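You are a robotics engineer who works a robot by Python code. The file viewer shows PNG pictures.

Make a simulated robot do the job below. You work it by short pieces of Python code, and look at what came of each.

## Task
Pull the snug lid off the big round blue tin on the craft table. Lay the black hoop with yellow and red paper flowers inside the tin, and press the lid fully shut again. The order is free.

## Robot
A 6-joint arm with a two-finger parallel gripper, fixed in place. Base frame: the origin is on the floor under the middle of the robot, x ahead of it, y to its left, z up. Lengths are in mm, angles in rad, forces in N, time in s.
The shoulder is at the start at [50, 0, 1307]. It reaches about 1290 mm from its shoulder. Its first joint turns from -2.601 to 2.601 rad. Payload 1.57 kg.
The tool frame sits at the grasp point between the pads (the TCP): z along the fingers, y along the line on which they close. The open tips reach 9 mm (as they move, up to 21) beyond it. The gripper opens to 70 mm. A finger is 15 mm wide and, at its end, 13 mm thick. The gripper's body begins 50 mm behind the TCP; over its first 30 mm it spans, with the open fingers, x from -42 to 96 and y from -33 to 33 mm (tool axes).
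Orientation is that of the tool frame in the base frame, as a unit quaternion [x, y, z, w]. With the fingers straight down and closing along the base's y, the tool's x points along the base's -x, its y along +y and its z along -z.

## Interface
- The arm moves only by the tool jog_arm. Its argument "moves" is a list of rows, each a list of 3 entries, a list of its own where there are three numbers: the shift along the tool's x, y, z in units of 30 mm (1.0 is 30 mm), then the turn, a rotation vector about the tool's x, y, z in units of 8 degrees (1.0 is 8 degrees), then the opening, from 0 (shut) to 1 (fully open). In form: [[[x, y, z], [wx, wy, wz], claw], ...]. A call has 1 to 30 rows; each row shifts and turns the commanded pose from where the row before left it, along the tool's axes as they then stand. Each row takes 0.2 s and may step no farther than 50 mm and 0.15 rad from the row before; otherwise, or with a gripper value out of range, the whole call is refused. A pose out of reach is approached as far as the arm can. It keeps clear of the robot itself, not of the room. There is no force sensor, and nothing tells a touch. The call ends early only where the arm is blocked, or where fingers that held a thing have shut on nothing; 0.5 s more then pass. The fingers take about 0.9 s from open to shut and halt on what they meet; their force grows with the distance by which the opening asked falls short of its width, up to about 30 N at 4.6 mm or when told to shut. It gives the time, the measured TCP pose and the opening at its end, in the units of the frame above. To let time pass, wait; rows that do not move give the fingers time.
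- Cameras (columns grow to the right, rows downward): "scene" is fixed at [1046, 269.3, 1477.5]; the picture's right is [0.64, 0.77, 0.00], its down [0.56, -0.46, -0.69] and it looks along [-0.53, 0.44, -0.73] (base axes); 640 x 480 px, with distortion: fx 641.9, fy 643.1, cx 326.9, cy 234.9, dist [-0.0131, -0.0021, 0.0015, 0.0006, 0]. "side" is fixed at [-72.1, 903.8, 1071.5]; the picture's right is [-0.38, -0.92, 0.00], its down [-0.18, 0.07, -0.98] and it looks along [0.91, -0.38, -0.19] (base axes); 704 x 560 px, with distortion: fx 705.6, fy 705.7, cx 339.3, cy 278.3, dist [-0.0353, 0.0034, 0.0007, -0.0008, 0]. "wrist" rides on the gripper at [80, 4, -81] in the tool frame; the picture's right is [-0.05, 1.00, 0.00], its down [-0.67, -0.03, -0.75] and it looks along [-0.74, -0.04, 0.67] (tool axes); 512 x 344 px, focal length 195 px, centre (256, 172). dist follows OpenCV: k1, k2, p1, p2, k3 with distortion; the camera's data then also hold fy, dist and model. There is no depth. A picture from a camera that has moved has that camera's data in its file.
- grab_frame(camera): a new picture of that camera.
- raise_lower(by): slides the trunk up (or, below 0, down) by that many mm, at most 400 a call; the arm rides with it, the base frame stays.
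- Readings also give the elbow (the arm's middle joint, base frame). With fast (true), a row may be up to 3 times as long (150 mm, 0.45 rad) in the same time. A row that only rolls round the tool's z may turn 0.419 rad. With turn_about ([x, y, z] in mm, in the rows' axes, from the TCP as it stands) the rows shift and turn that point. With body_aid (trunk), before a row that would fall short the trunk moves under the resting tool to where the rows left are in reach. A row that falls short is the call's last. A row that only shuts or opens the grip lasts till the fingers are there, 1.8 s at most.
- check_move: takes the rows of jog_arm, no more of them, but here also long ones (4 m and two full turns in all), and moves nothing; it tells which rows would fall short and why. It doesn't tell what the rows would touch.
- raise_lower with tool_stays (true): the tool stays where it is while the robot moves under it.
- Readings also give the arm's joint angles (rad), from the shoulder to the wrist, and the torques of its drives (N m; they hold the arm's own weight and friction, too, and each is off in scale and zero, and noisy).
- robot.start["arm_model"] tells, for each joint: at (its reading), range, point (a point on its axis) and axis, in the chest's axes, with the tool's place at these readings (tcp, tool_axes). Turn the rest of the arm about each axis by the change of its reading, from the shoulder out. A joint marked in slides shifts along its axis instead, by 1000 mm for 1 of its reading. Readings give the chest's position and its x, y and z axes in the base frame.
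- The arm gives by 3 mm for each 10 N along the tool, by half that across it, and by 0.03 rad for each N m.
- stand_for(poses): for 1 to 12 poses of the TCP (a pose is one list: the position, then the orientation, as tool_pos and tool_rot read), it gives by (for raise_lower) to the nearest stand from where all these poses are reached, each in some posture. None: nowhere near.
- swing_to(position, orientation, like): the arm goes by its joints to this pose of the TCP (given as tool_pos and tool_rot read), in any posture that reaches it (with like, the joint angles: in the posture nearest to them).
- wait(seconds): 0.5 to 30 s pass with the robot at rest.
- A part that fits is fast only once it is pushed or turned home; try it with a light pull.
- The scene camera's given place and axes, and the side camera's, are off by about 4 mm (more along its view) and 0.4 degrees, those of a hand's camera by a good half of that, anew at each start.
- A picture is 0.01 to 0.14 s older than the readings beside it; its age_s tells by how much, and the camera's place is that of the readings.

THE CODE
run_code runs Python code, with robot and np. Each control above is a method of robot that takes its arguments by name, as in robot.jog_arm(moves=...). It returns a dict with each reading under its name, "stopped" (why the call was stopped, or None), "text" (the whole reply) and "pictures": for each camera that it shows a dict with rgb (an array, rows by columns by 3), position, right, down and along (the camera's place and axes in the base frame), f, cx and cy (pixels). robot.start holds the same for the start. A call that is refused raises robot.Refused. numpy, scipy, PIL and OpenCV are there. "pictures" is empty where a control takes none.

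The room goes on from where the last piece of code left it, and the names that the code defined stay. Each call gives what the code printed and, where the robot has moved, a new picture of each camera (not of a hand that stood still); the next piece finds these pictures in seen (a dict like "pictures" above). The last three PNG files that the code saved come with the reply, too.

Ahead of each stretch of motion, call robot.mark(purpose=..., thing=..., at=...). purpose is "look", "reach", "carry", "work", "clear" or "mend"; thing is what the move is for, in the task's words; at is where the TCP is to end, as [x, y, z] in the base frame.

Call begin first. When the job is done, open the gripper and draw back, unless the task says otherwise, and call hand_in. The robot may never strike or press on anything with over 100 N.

Request:
begin()

```text
The code runs in /workdir/runs/start0.
time_s: 0.0
tool_pos: [476.1, 515.4, 1120.4]
tool_rot: [0.0, 1.0, 0.001, 0.001]
gripper_width: 69.4
joint angles: [-0.881, 0.0, 0.096, 0.091, 0.0, -1.569, 0.881]
joint torques: [0.03, 0.0, 0.07, -0.24, 0.01, -0.02, 0.0]
elbow: [411.5, 438.5, 1307.3]
trunk travel left (down, up): [-802.0, 168.0]
chest position: [0.5, 0.3, 1306.5]
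chest axes: [[1.0, 0.0004, 0.0], [-0.0004, 1.0, -0.0001], [0.0, 0.0001, 1.0]]
at 0 s; pictures: scene, wrist, side
```

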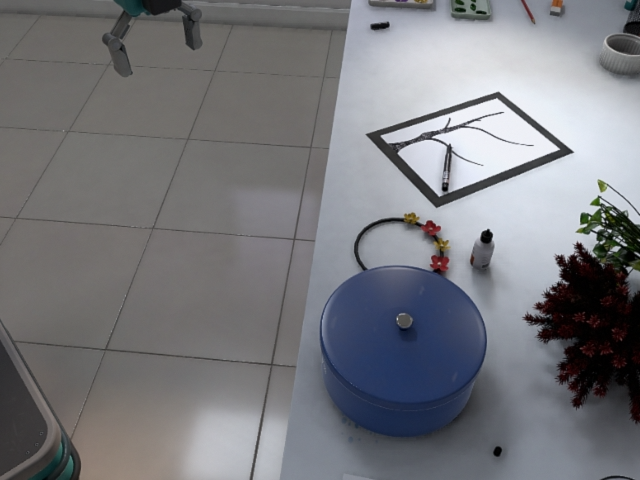

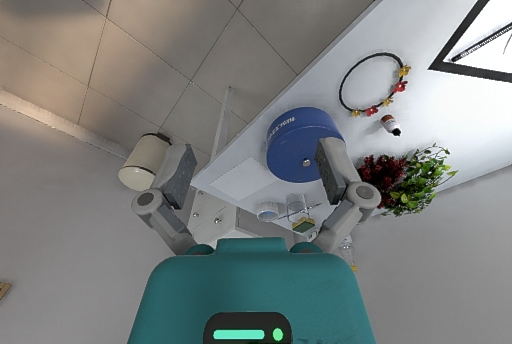

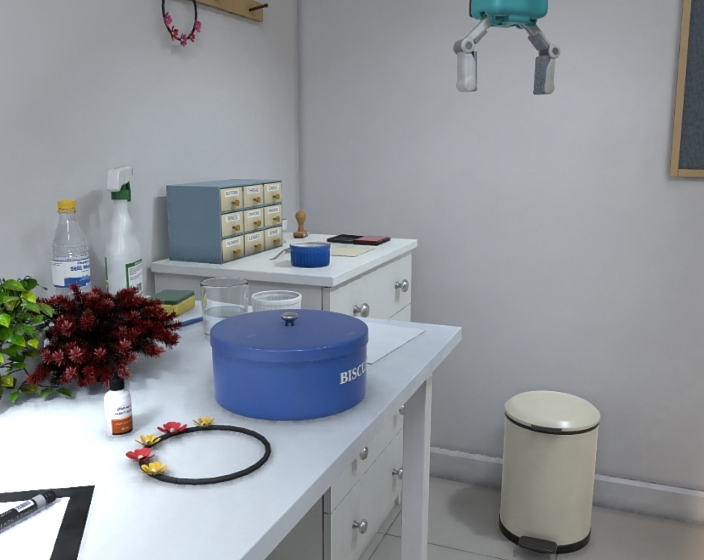

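```python
import cv2, os, json
from PIL import Image
print(robot.start.keys())
print(robot.start['arm_model'])
for k,v in robot.start['pictures'].items():
    print(k,{a:b for a,b in v.items() if a!='rgb'})
P0=robot.start['pictures']
def crop(p,x0,y0,x1,y1,s,name):
    im=Image.fromarray(p['rgb'] if isinstance(p,dict) else p).crop((x0,y0,x1,y1)).resize((int((x1-x0)*s),int((y1-y0)*s)),Image.BICUBIC)
    im.save(name)
crop(P0['scene'],300,190,540,450,4,'a.png')
crop(P0['side'],90,280,400,500,4,'b.png')
crop(P0['wrist'],250,30,440,200,5,'c.png')
print([m for m in dir(robot) if not m.startswith('_')])
```

```text
dict_keys(['stopped', 'text', 'time_s', 'tool_pos', 'tool_rot', 'gripper_width', 'joint angles', 'joint torques', 'elbow', 'trunk travel left (down, up)', 'chest position', 'chest axes', 'pictures', 'arm_model'])
{'at': [-0.88052, 0.0, 0.09617, 0.09128, -0.0007, -1.5687, 0.88069], 'range': [[-2.56563, 2.56563], [0.0, 0.0], [0.0, 0.31416], [0.0, 0.31416], [-2.86234, 2.86234], [-2.00713, 2.00713], [-3.00197, 3.00197]], 'point': [[50.0, -0.1, -109.8], [50.0, -0.1, 0.2], [340.4, 351.6, 0.2], [411.3, 437.5, 0.2], [411.3, 437.5, 0.2], [474.9, 514.6, 0.2], [475.1, 514.7, -64.8]], 'axis': [[0.0, 0.0001, -1.0], [0.0, 0.0, 0.0], [0.6367, 0.7711, 0.0001], [0.6367, 0.7711, 0.0001], [0.6367, 0.7711, 0.0001], [0.7711, -0.6367, 0.0006], [0.0019, 0.0013, -1.0]], 'slides': [False, False, True, True, False, False, False], 'tcp': [475.3, 514.8, -185.9], 'tool_axes': [[-1.0, 0.0001, -0.0019], [0.0001, 1.0, 0.0013], [0.0019, 0.0013, -1.0]]}
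scene {'position': array([1046. ,  269.3, 1477.5]), 'right': array([0.6357, 0.772 , 0.    ]), 'down': array([ 0.5624, -0.4631, -0.6851]), 'along': array([-0.5289,  0.4355, -0.7285]), 'f': 641.9, 'cx': 326.9, 'cy': 234.9, 'fy': 643.1, 'dist': array([-0.0131, -0.0021,  0.0015,  0.0006,  0.    ]), 'model': 'radial', 'age_s': 0.112}
wrist {'position': array([ 394.8,  520. , 1200.5]), 'right': array([5.360e-02, 9.986e-01, 9.000e-04]), 'down': array([ 0.664 , -0.0363,  0.7469]), 'along': array([ 0.7459, -0.0394, -0.665 ]), 'f': 195.4, 'cx': 256.0, 'cy': 172.0, 'age_s': 0.106}
side {'position': array([ -72.1,  903.8, 1071.5]), 'right': array([-0.3828, -0.9238,  0.    ]), 'down': array([-0.1759,  0.0729, -0.9817]), 'along': array([ 0.9069, -0.3758, -0.1904]), 'f': 705.6, 'cx': 339.3, 'cy': 278.3, 'fy': 705.7, 'dist': array([-0.0353,  0.0034,  0.0007, -0.0008,  0.    ]), 'model': 'radial', 'age_s': 0.087}
['Refused', 'start']
at 0 s; pictures: a.png, b.png, c.png
```

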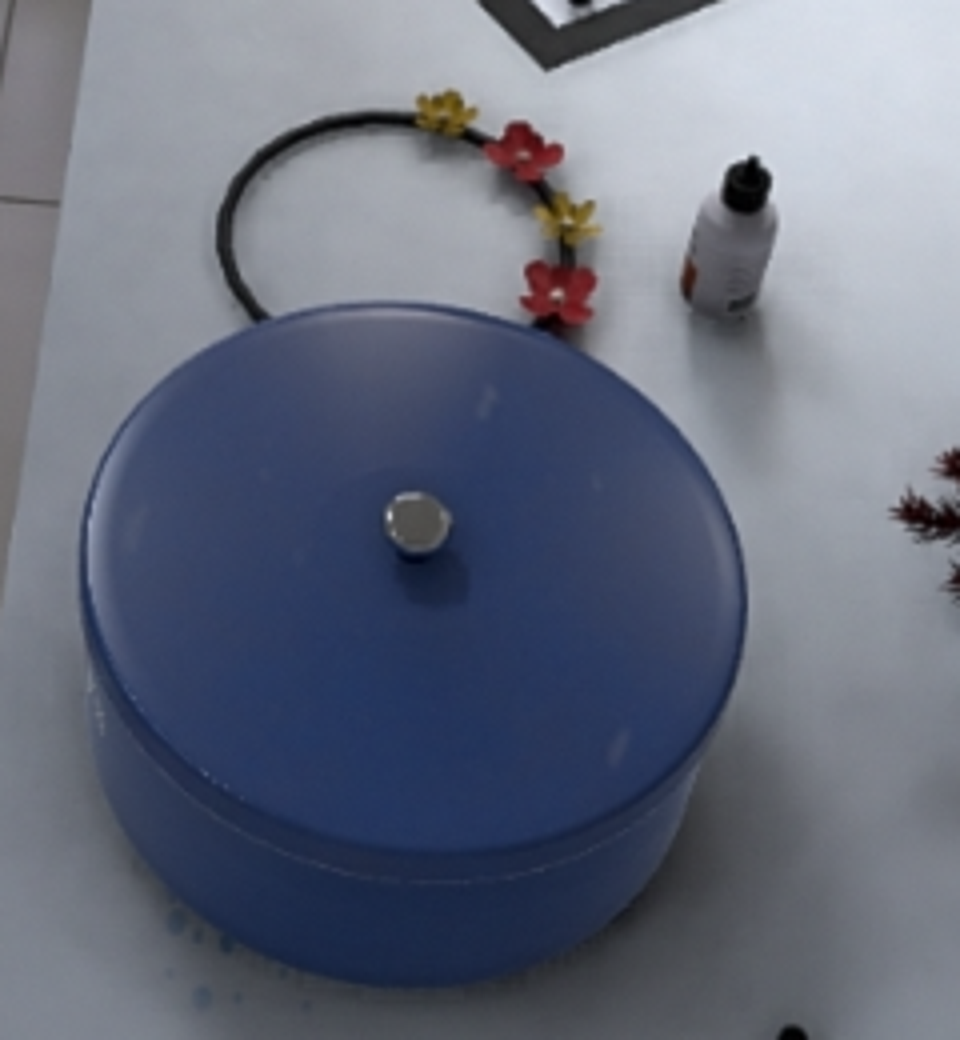

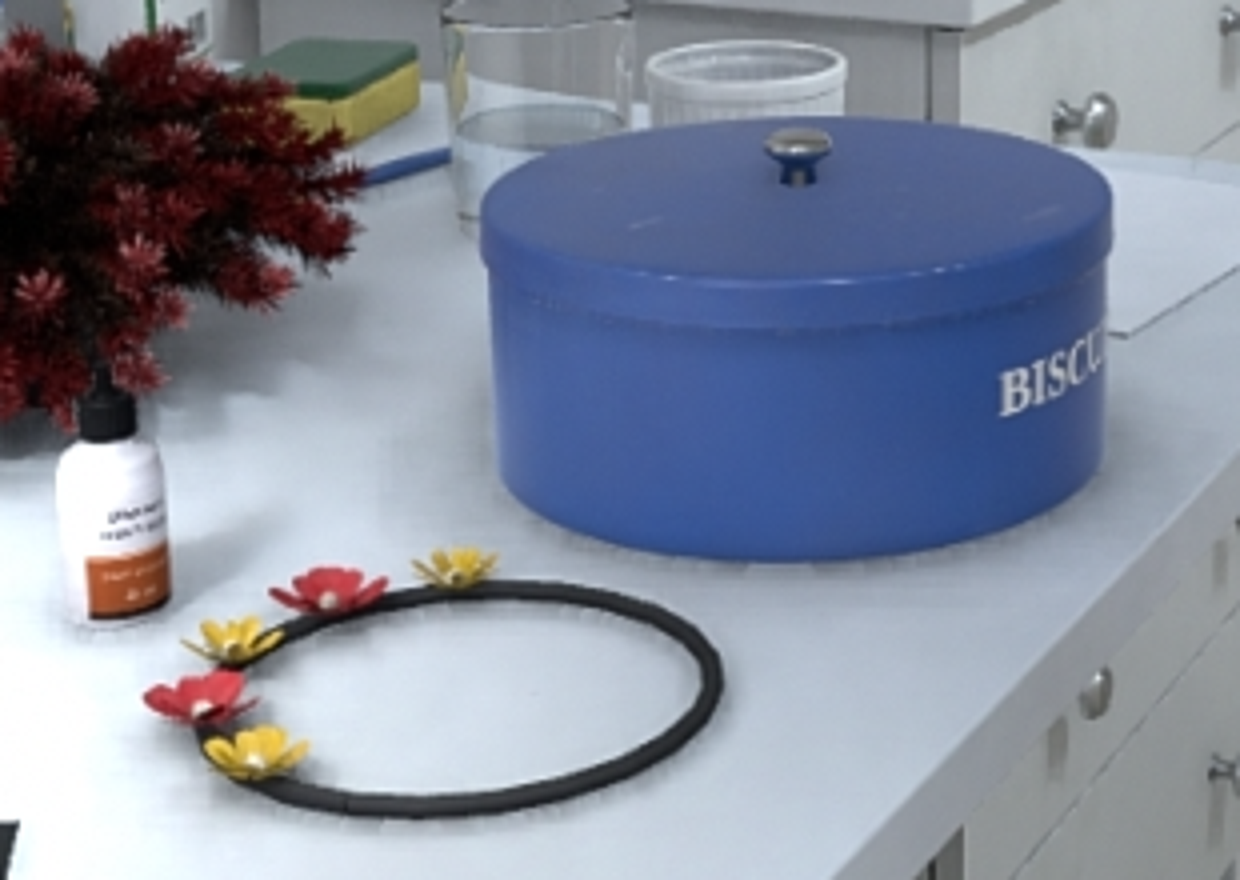

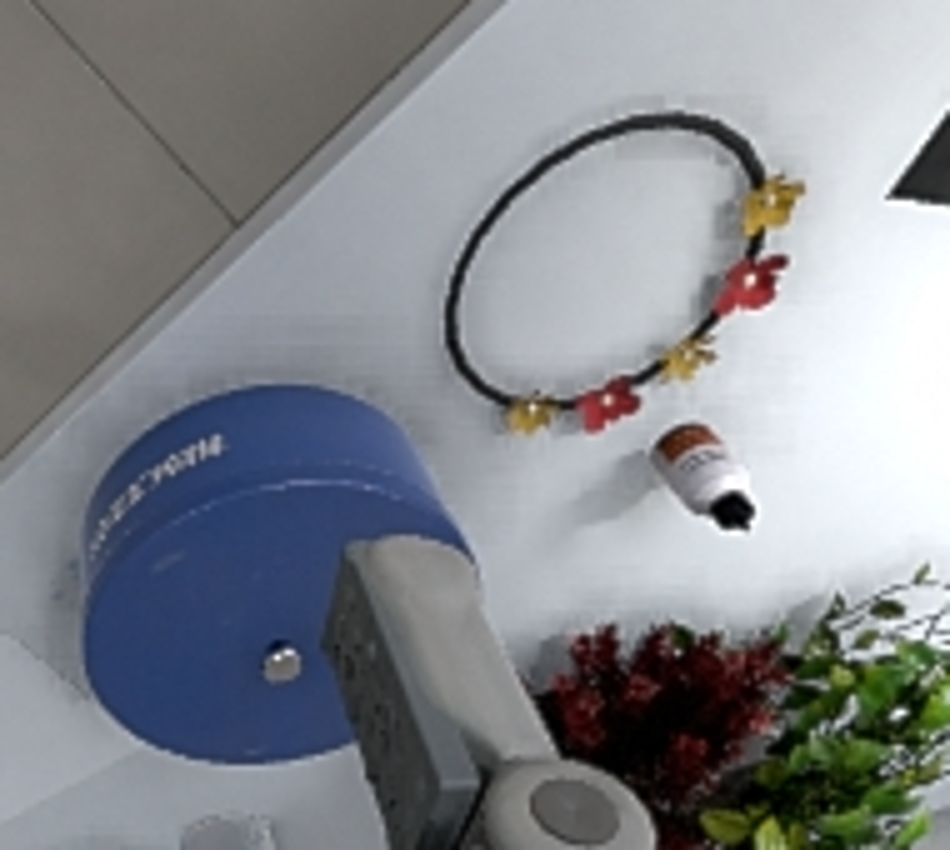

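```python
from scipy.optimize import least_squares
from scipy.spatial.transform import Rotation as Rot
def camR(p):
    R=np.array([p['right'],p['down'],p['along']],float)
    u,s,vt=np.linalg.svd(R); return u@vt
def K(p): return np.array([[p['f'],0,p['cx']],[0,p.get('fy',p['f']),p['cy']],[0,0,1.]])
def dist(p): return np.array(p.get('dist',np.zeros(5)),float)
def proj(p,X):
    X=np.atleast_2d(np.array(X,float)); Xc=(X-p['position'])@camR(p).T
    uv,_=cv2.projectPoints(Xc,np.zeros(3),np.zeros(3),K(p),dist(p)); return uv.reshape(-1,2)
def ray(p,uv):
    xy=cv2.undistortPoints(np.array(uv,float).reshape(-1,1,2),K(p),dist(p)).reshape(2)
    d=camR(p).T@np.array([xy[0],xy[1],1]); return d/np.linalg.norm(d)
def onz(p,uv,z):
    d=ray(p,uv); return p['position']+d*(z-p['position'][2])/d[2]
def tri(obs):
    A=np.zeros((3,3));b=np.zeros(3)
    for p,uv in obs:
        d=ray(p,uv);M=np.eye(3)-np.outer(d,d);A+=M;b+=M@p['position']
    X=np.linalg.solve(A,b)
    return X,[np.round(proj(p,X)[0]-uv,1) for p,uv in obs]
S,D,W=P0['scene'],P0['side'],P0['wrist']
def sa(x,y): return (300+x/4-.5,190+y/4-.5)
def sb(x,y): return (90+x/4-.5,280+y/4-.5)
def sc(x,y): return (250+x/5-.5,30+y/5-.5)
np.set_printoptions(precision=3,suppress=True)
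print('knob',tri([(S,sa(417,520)),(D,sb(798,139)),(W,sc(282,665))]))
print('knob',tri([(S,sa(417,520)),(D,sb(798,139))]))
fl=[((446,117),(256,762),(771,201)),((523,156),(203,710),(751,280)),((568,224),(232,648),(688,357)),((559,296),(329,601),(609,401))]
for a,b,c in fl:
    print(tri([(S,sa(*a)),(D,sb(*b)),(W,sc(*c))]), tri([(S,sa(*a)),(D,sb(*b))]))
print(tri([(D,sb(455,577)),(W,sc(533,409))]))
```

```text
knob (array([756.768, 627.576, 853.722]), [array([ 1.1, -1.3]), array([1.4, 1.7]), array([-0.1,  0.6])])
knob (array([758.3  , 626.813, 854.823]), [array([ 1.7, -0.7]), array([1.6, 0.5])])
(array([579.802, 826.774, 758.421]), [array([ 0.8, -1.4]), array([1.3, 1.7]), array([-0.7,  0.6])]) (array([581.336, 825.957, 758.51 ]), [array([ 1.1, -0.7]), array([2. , 0.8])])
(array([614.151, 834.98 , 758.449]), [array([ 0.9, -1.4]), array([1.3, 1.6]), array([-0.6,  0.5])]) (array([615.501, 834.188, 758.533]), [array([ 1.2, -0.7]), array([1.9, 0.9])])
(array([650.381, 822.797, 758.445]), [array([ 1.2, -1.4]), array([1.4, 1.3]), array([-0.6,  0.2])]) (array([651.281, 822.051, 758.377]), [array([ 1.3, -0.8]), array([2., 1.])])
(array([672.883, 793.934, 758.127]), [array([ 1.1, -1.4]), array([1.1, 1.3]), array([-0.6,  0.3])]) (array([674.041, 793.024, 758.205]), [array([ 1.2, -0.7]), array([1.7, 0.8])])
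(array([674.428, 758.815, 759.857]), [array([0.8, 0.7]), array([0.4, 0.3])])
at 0 s; pictures: none, as the robot has not moved
```

```python
def circ(c,r,z,n=360):
    t=np.linspace(0,2*np.pi,n); return np.c_[c[0]+r*np.cos(t),c[1]+r*np.sin(t),np.full(n,z)]
def dcurve(p,pts,C):
    uv=proj(p,C); out=[]
    for q in pts:
        a=uv[:-1];b=uv[1:];ab=b-a
        t=np.clip(((q-a)*ab).sum(1)/(ab*ab).sum(1),0,1); e=q-(a+ab*t[:,None]); d=np.linalg.norm(e,axis=1);i=d.argmin()
        out.append(d[i]*np.sign(ab[i,0]*e[i,1]-ab[i,1]*e[i,0]))
    return np.array(out)
def fitc(obs,x0):
    f=lambda x: np.concatenate([dcurve(p,np.array(pts),circ(x[:2],x[2],x[3])) for p,pts in obs])
    r=least_squares(f,x0); return r.x,np.round(r.fun,1)
topS=[sa(*q) for q in [(380,301),(250,324),(150,395),(90,500),(560,340),(680,440),(740,560),(440,853),(250,797),(120,670),(620,805),(720,700)]]
topD=[sb(*q) for q in [(800,116),(650,127),(540,158),(490,195),(950,125),(1060,155),(1108,195),(780,283),(600,265),(960,268),(1070,238)]]
topW=[sc(*q) for q in [(85,650),(120,720),(240,763),(340,745)]]
print('top',fitc([(S,topS),(D,topD),(W,topW)],[757,627,100,840]))
botS=[sa(*q) for q in [(440,986),(300,962),(170,885),(560,962),(650,890)]]
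botD=[sb(*q) for q in [(800,561),(650,549),(540,514),(950,546),(1060,508)]]
botW=[sc(*q) for q in [(280,385),(200,405),(130,455),(350,398)]]
print('bot',fitc([(S,botS),(D,botD),(W,botW)],[757,627,100,750]))
skS=[sa(*q) for q in [(440,882),(330,866),(240,826),(560,864),(640,820)]]
skD=[sb(*q) for q in [(800,333),(660,325),(540,302),(950,320),(1060,292)]]
skW=[sc(*q) for q in [(310,484),(240,494),(170,530)]]
print('skirt',fitc([(S,skS),(D,skD)],[757,627,100,820]))
hS=[sa(*q) for q in [(380,118),(300,132),(245,175),(224,240),(245,300),(545,190),(480,140)]]
hD=[sb(*q) for q in [(540,591),(640,611),(712,675),(660,748),(560,787),(420,806),(300,797),(400,598),(300,627)]]
hW=[sc(*q) for q in [(670,120),(560,157),(480,230),(452,320),(480,385),(735,145),(705,330),(650,373)]]
print('hoop',fitc([(S,hS),(D,hD),(W,hW)],[610,770,70,753]))
```

```text
top (array([757.817, 625.993,  98.568, 838.189]), array([-0. ,  1. ,  0.4,  1.1, -0.5, -2.1, -1.1,  1.5,  0.1, -0. ,  0.5,
       -0.3,  1. ,  1.6,  1.2,  1.8,  0.4, -1.3, -2.2,  0.4,  0.1,  0. ,
       -0.1, -0.4, -1.2, -0.7, -0.8]))
bot (array([758.006, 627.897,  99.729, 754.247]), array([-0.2, -0.8,  0.5,  0.9, -0.3,  0.1, -0.2, -0.3,  0.4,  0.1,  0.6,
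       -0.1, -1. ,  0.1]))
skirt (array([757.872, 626.692, 101.499, 823.761]), array([ 0.3,  0.2, -0.1,  0.3, -0.7, -0. , -0.3,  0.6, -0.2, -0.3]))
hoop (array([612.134, 768.672,  64.473, 754.891]), array([-1.2, -0.1,  0.3,  1.3,  2.2, -1.2, -1.6,  0.4, -0.5, -2. , -1.3,
       -1.1, -0.3,  1.4,  1.1,  1.3,  1.2,  0.4,  0.7, -0.3, -0.6,  0.9,
        0.2, -0.2]))
at 0 s; pictures: none, as the robot has not moved
```

```python
def avg(cam,n=8):
    ps=[robot.grab_frame(camera=cam)['pictures'][cam] for i in range(n)]
    p=dict(ps[-1]); p['rgb']=np.mean([q['rgb'].astype(float) for q in ps],0).round().astype(np.uint8); return p
S,D,W=avg('scene'),avg('side'),avg('wrist')
crop(S,90,0,220,90,8,'a.png')
crop(D,440,0,580,110,8,'b.png')
crop(D,270,300,310,335,24,'c.png')
```

```text
at 0 s; pictures: a.png, b.png, c.png
```

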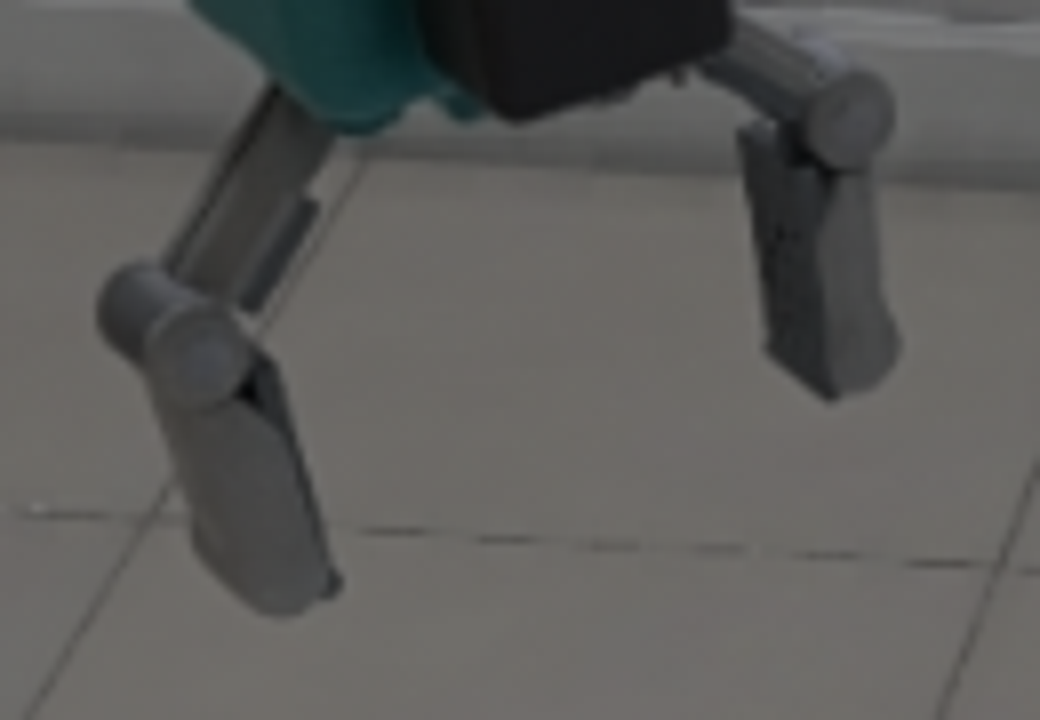

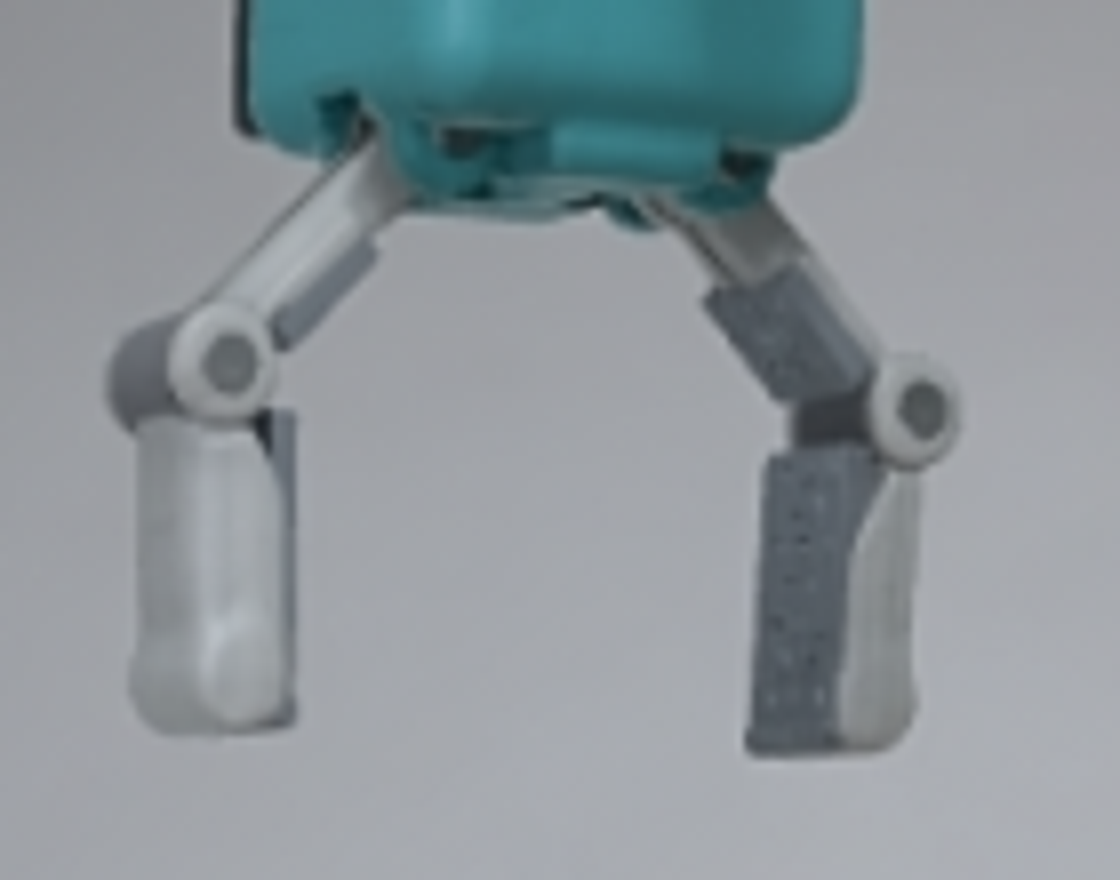

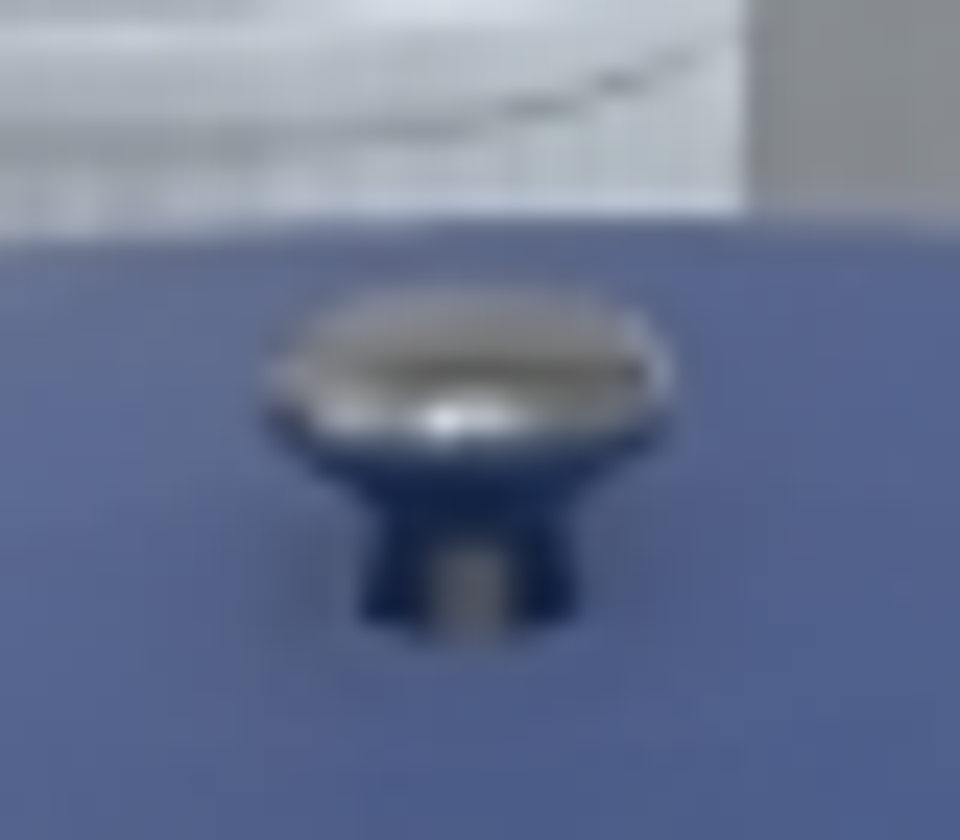

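```python
def ortho(p,z,x0=300,x1=1300,y0=150,y1=1250,s=0.9):
    xs=np.arange(x0,x1,1/s);ys=np.arange(y1,y0,-1/s)
    X,Y=np.meshgrid(xs,ys);Pn=np.c_[X.ravel(),Y.ravel(),np.full(X.size,z)]
    Xc=(Pn-p['position'])@camR(p).T
    x=Xc[:,0]/Xc[:,2];y=Xc[:,1]/Xc[:,2];k=dist(p);r2=x*x+y*y
    g=1+k[0]*r2+k[1]*r2*r2
    u=(x*g+2*k[2]*x*y+k[3]*(r2+2*x*x))*p['f']+p['cx'];v=(y*g+k[2]*(r2+2*y*y)+2*k[3]*x*y)*p.get('fy',p['f'])+p['cy']
    u[(Xc[:,2]<=0)|(r2>4)]=-10
    im=cv2.remap(p['rgb'],u.reshape(X.shape).astype(np.float32),v.reshape(X.shape).astype(np.float32),cv2.INTER_CUBIC)
    for gx in range(x0,x1,100):
        cv2.line(im,(int((gx-x0)*s),0),(int((gx-x0)*s),im.shape[0]),(255,255,0),1);cv2.putText(im,str(gx),(int((gx-x0)*s)+2,12),0,.4,(255,0,0))
    for gy in range((y0//100+1)*100,y1,100):
        cv2.line(im,(0,int((y1-gy)*s)),(im.shape[1],int((y1-gy)*s)),(255,255,0),1);cv2.putText(im,str(gy),(2,int((y1-gy)*s)-2),0,.4,(255,0,0))
    return im
for p,n in ((S,'a'),(D,'b'),(W,'c')): Image.fromarray(ortho(p,752)).save(n+'.png')
```

```text
at 0 s; pictures: a.png, b.png, c.png
```

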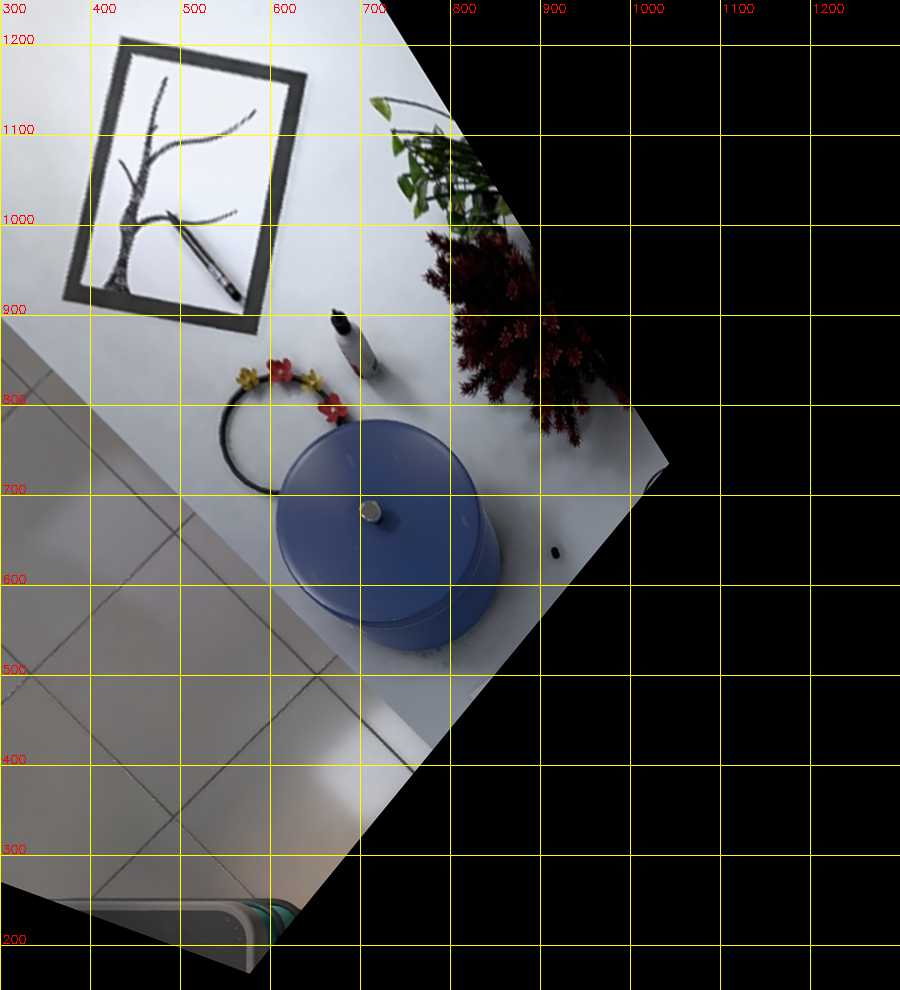

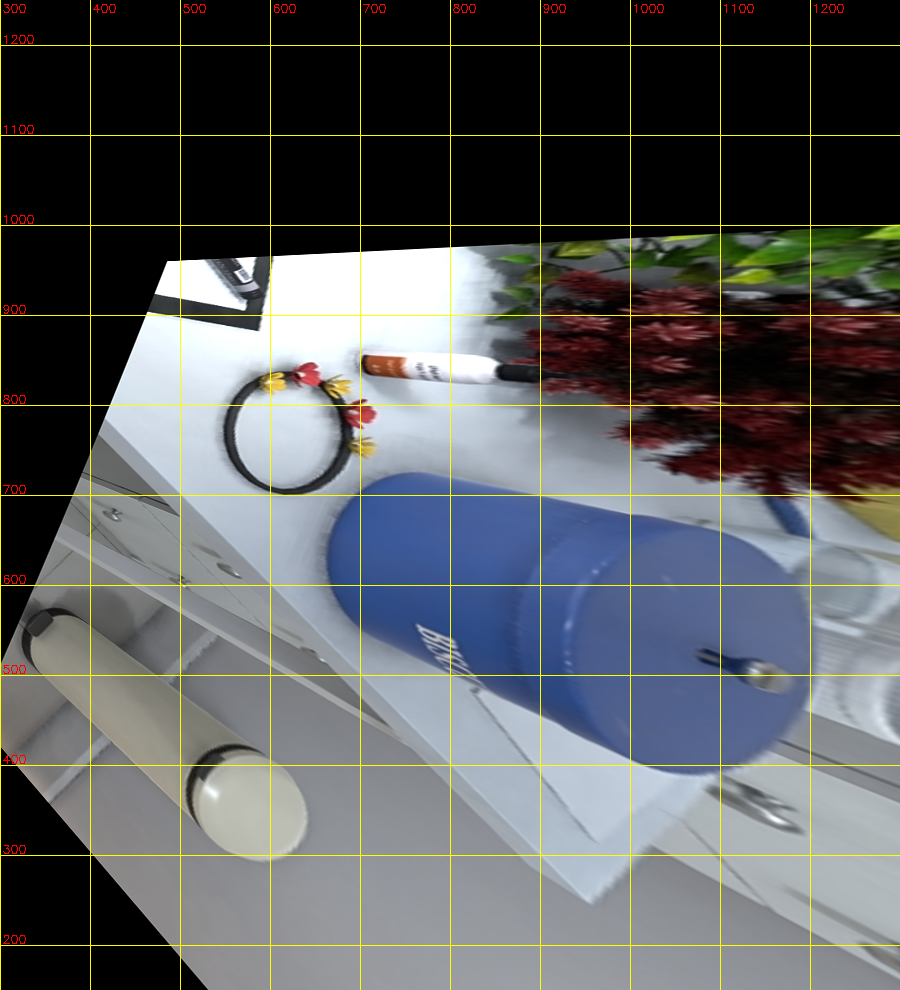

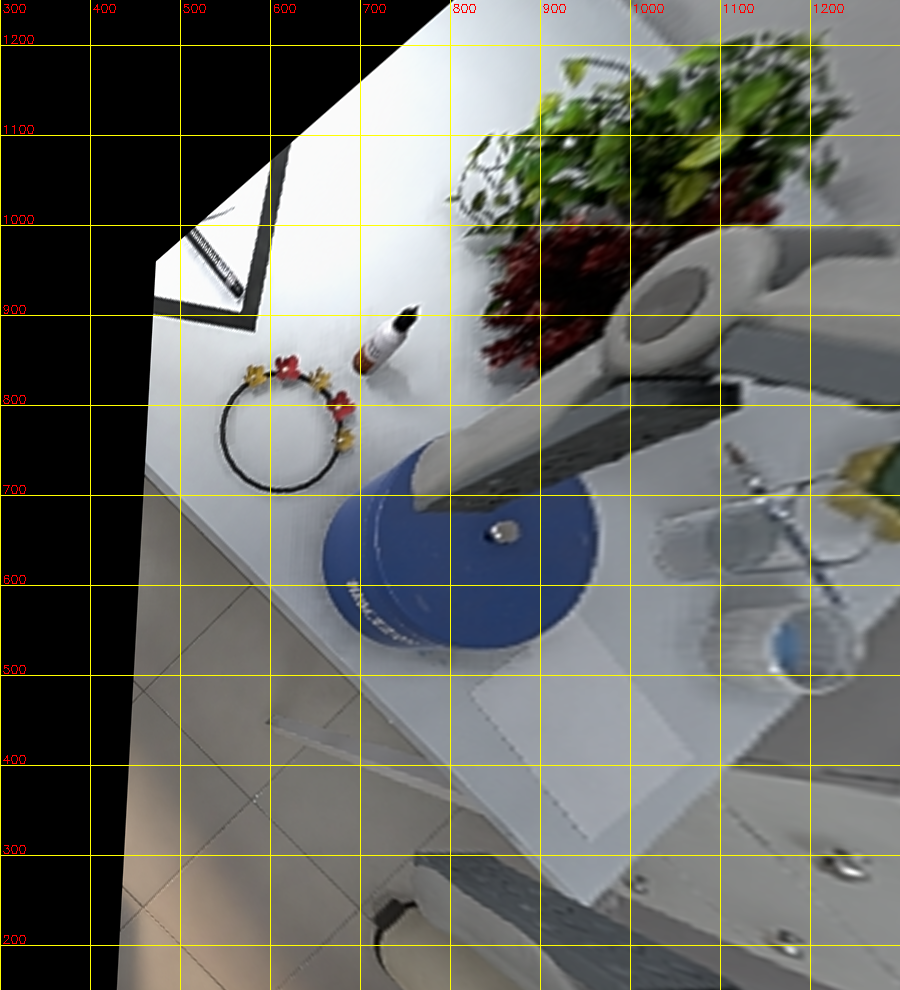

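```python
R0=Rot.from_quat([0,1,0,0])
def Rdown(yaw_deg): return Rot.from_euler('z',yaw_deg,degrees=True)*R0
last=robot.start
cmd={'p':np.array(last['tool_pos'],float),'R':Rot.from_quat(last['tool_rot']),'g':1.0}
def rows_from(poses,start=None):
    p,R=(cmd['p'],cmd['R']) if start is None else start
    rows=[]
    for q,Q,g in poses:
        d=R.inv().apply(np.array(q)-p)/30; w=(R.inv()*Q).as_rotvec()/np.radians(8)
        rows.append([d.tolist(),w.tolist(),float(np.clip(g,0,1))]); p,R=np.array(q,float),Q
    return rows
r=robot.check_move(moves=rows_from([([757,627,930],Rdown(-35),.7),([757,627,863],Rdown(-35),.7),([935,455,800],Rdown(-35),.7),([575,716,772],Rdown(-35),.7)]))
print(r['text'])
print(robot.stand_for(poses=[[757,627,863,*Rdown(-35).as_quat()],[575,716,772,*Rdown(-35).as_quat()]])['text'])
```

```text
would fall short: row 1, 2, 3, 4 (row 1: the arm can't take that pose from this posture; short by 355.0 mm and 0.611 rad; the last pose is in reach with the trunk moved by -350.0 mm; with body_aid the robot looks for a place from which the rows are in reach)
by: None
at 0 s; pictures: scene, wrist, side
```

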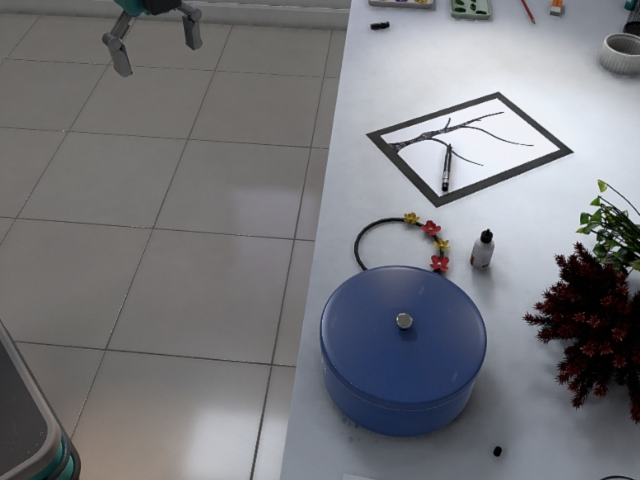

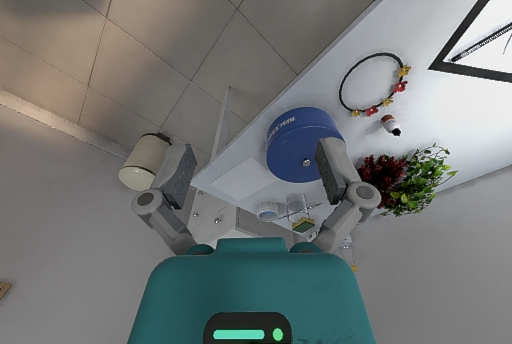

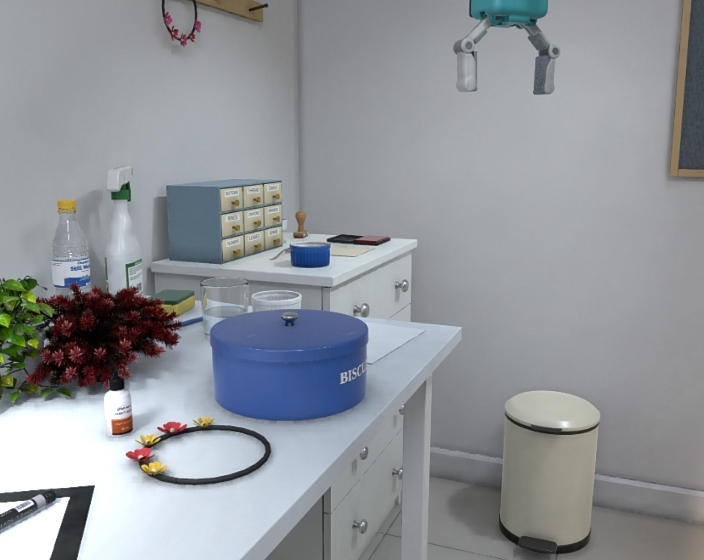

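```python
p=cmd['p']
for dz in (0,-5,-10,-20,-30,-40,-50,-60,-80,-100,20,40,60):
    r=robot.check_move(moves=rows_from([([757,627,p[2]+dz],Rdown(-35),.7)]))
    print(dz,r['text'])
n=20
poses=[(p+(np.array([757,627,930])-p)*(i+1)/n,Rdown(-35*(i+1)/n),.7) for i in range(n)]
print(robot.check_move(moves=rows_from(poses))['text'])
```

```text
0 every row is in reach
-5 would fall short: row 1 (row 1: the arm can't take that pose from this posture; short by 161.0 mm and 0.332 rad; no clear posture reaches the last pose from here; with body_aid the robot looks for a place from which the rows are in reach)
-10 would fall short: row 1 (row 1: the arm can't take that pose from this posture; short by 217.0 mm and 0.436 rad; no clear posture reaches the last pose from here; with body_aid the robot looks for a place from which the rows are in reach)
-20 would fall short: row 1 (row 1: the arm can't take that pose from this posture; short by 259.0 mm and 0.524 rad; no clear posture reaches the last pose from here; with body_aid the robot looks for a place from which the rows are in reach)
-30 would fall short: row 1 (row 1: the arm can't take that pose from this posture; short by 282.0 mm and 0.576 rad; no clear posture reaches the last pose from here; with body_aid the robot looks for a place from which the rows are in reach)
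-40 would fall short: row 1 (row 1: the arm can't take that pose from this posture; short by 293.0 mm and 0.593 rad; no clear posture reaches the last pose from here; with body_aid the robot looks for a place from which the rows are in reach)
-50 would fall short: row 1 (row 1: the arm can't take that pose from this posture; short by 296.0 mm and 0.593 rad; the last pose is in reach with the trunk moved by -50.0 mm; with body_aid the robot looks for a place from which the rows are in reach)
-60 would fall short: row 1 (row 1: the arm can't take that pose from this posture; short by 297.0 mm and 0.593 rad; no clear posture reaches the last pose from here; with body_aid the robot looks for a place from which the rows are in reach)
-80 would fall short: row 1 (row 1: the arm can't take that pose from this posture; short by 307.0 mm and 0.593 rad; no clear posture reaches the last pose from here; with body_aid the robot looks for a place from which the rows are in reach)
-100 would fall short: row 1 (row 1: the arm can't take that pose from this posture; short by 314.0 mm and 0.611 rad; the last pose is in reach with the trunk moved by -100.0 mm; with body_aid the robot looks for a place from which the rows are in reach)
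20 would fall short: row 1 (row 1: the arm can't take that pose from this posture; short by 281.0 mm and 0.576 rad; no clear posture reaches the last pose from here; with body_aid the robot looks for a place from which the rows are in reach)
40 would fall short: row 1 (row 1: the arm can't take that pose from this posture; short by 294.0 mm and 0.593 rad; no clear posture reaches the last pose from here; with body_aid the robot looks for a place from which the rows are in reach)
60 would fall short: row 1 (row 1: the arm can't take that pose from this posture; short by 298.0 mm and 0.593 rad; no clear posture reaches the last pose from here; with body_aid the robot looks for a place from which the rows are in reach)
would fall short: row 1, 2, 3, 4, 5, 6, 7, 8, 9, 10, 11, 12, 13, 14, 15, 16, 17, 18, 19, 20 (row 1: the arm can't take that pose from this posture; short by 16.0 mm and 0.035 rad; no clear posture reaches the last pose from here; with body_aid the robot looks for a place from which the rows are in reach)
at 0 s; pictures: scene, wrist, side
```

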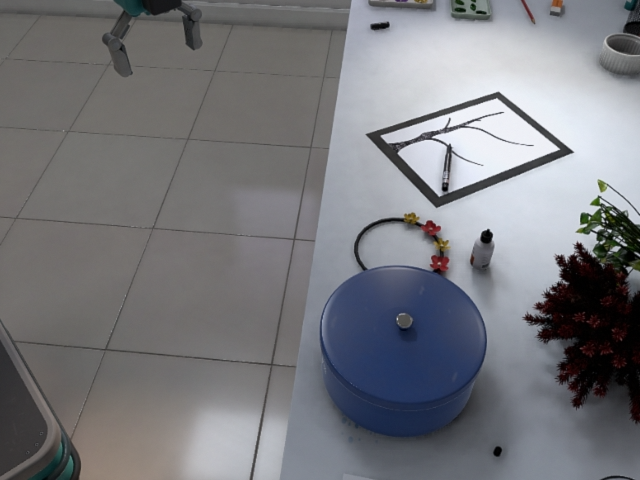

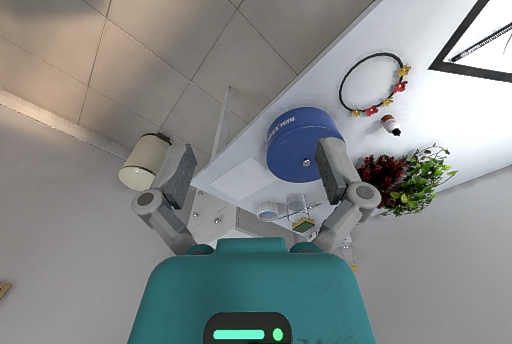

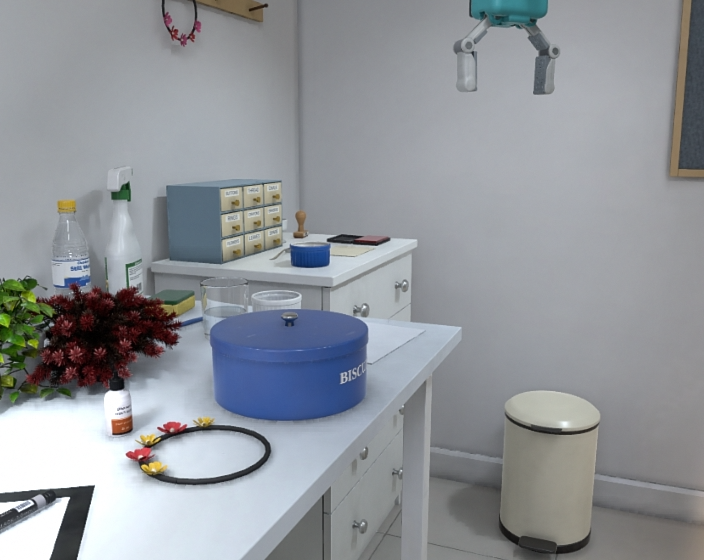

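```python
def ease(t): return t*t*(3-2*t)
def show(r):
    global last; last=r
    print(r['stopped'],'|',r['text'].replace('\n',' ; '))
def line(q,Q=None,g=None,n=10):
    p,R,g0=cmd['p'],cmd['R'],cmd['g']; Q=R if Q is None else Q; g=g0 if g is None else g
    rv=(R.inv()*Q).as_rotvec()
    return [(p+(np.array(q,float)-p)*ease((i+1)/n),R*Rot.from_rotvec(rv*ease((i+1)/n)),g0+(g-g0)*ease((i+1)/n)) for i in range(n)]
def run(poses,**kw):
    r=robot.jog_arm(moves=rows_from(poses),**kw)
    cmd['p'],cmd['R'],cmd['g']=np.array(poses[-1][0],float),poses[-1][1],poses[-1][2]
    show(r); return r
def lift(by):
    r=robot.raise_lower(by=float(by)); cmd['p']=cmd['p']+[0,0,by]; show(r); return r
robot.mark(purpose='reach',thing='lid of the blue tin',at=[757,627,863])
z=cmd['p'][2]
poses=line([757,627,z],Rdown(-35),.65,12)+[([757,627,z-d],Rdown(-35),.65) for d in (8,20,30)]
r=run(poses)
```

```text
None | time_s: 2.8 ; tool_pos: [756.9, 626.4, 1119.2] ; tool_rot: [0.297, 0.955, 0.001, -0.001] ; gripper_width: 46.9 ; joint angles: [-0.724, 0.0, 0.234, 0.23, 0.003, -1.571, 1.332] ; joint torques: [-0.16, 0.03, -0.34, -0.35, 0.02, 0.06, -0.03] ; elbow: [685.6, 564.3, 1307.5] ; out of reach, approached as far as the arm can: row 13 (row 13: the arm can't take that pose from this posture; short by 8.0 mm and 0.0 rad) ; joints allow a turn about the tool's z of: [1.571, -4.189] ; trunk travel left (down, up): [-802.0, 168.0] ; chest position: [0.6, 0.3, 1306.5] ; chest axes: [[1.0, 0.0004, -0.0002], [-0.0004, 1.0, -0.0001], [0.0002, 0.0001, 1.0]]
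at 3 s; pictures: scene, wrist, side
```

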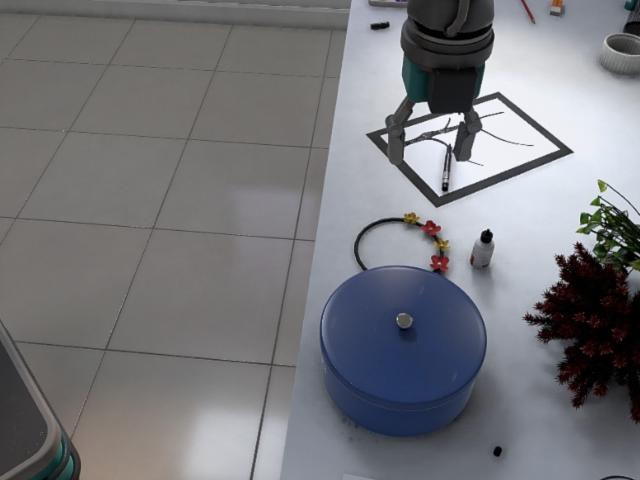

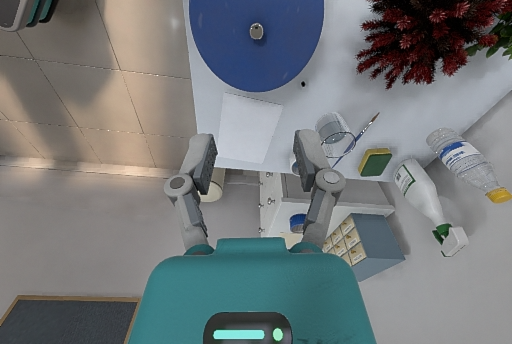

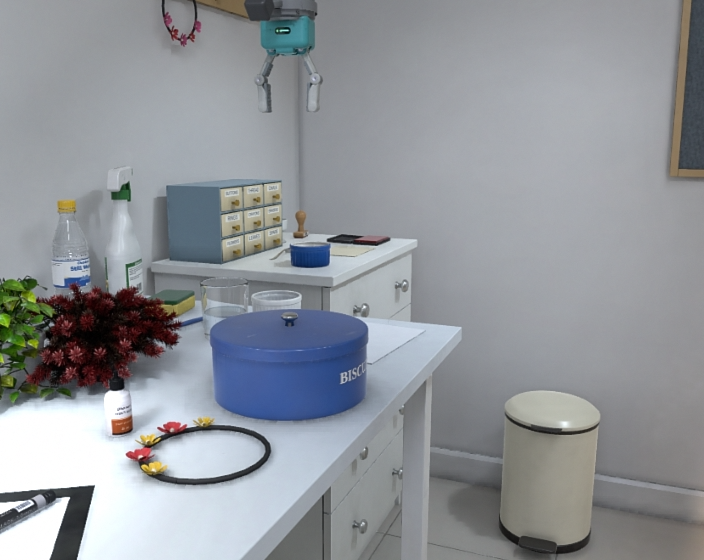

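```python
views=[dict(S=S,D=D,W=W,r=robot.start)]
def snap():
    v=dict(S=avg('scene'),D=avg('side'),W=avg('wrist'),r=last); views.append(v); return v
v=snap()
cmd['p']=np.array([757,627,1120.0])
r=lift(-228)
v=snap()
crop(v['S'],330,180,500,360,5,'a.png')
crop(v['D'],220,170,360,340,6,'b.png')
crop(v['W'],150,60,370,260,5,'c.png')
```

```text
None | time_s: 5.9 ; tool_pos: [755.3, 628.4, 892.5] ; tool_rot: [0.297, 0.955, 0.002, -0.001] ; gripper_width: 46.9 ; joint angles: [-0.724, 0.0, 0.234, 0.23, 0.003, -1.571, 1.33] ; joint torques: [0.06, 0.01, 0.29, 0.2, 0.04, -0.02, 0.0] ; elbow: [680.3, 559.0, 1076.6] ; trunk travel left (down, up): [-574.0, 396.0] ; chest position: [0.2, 0.3, 1078.4] ; chest axes: [[1.0, 0.0003, -0.0001], [-0.0003, 1.0, -0.0001], [0.0001, 0.0001, 1.0]]
at 6 s; pictures: scene, wrist, side, a.png, b.png, c.png
```

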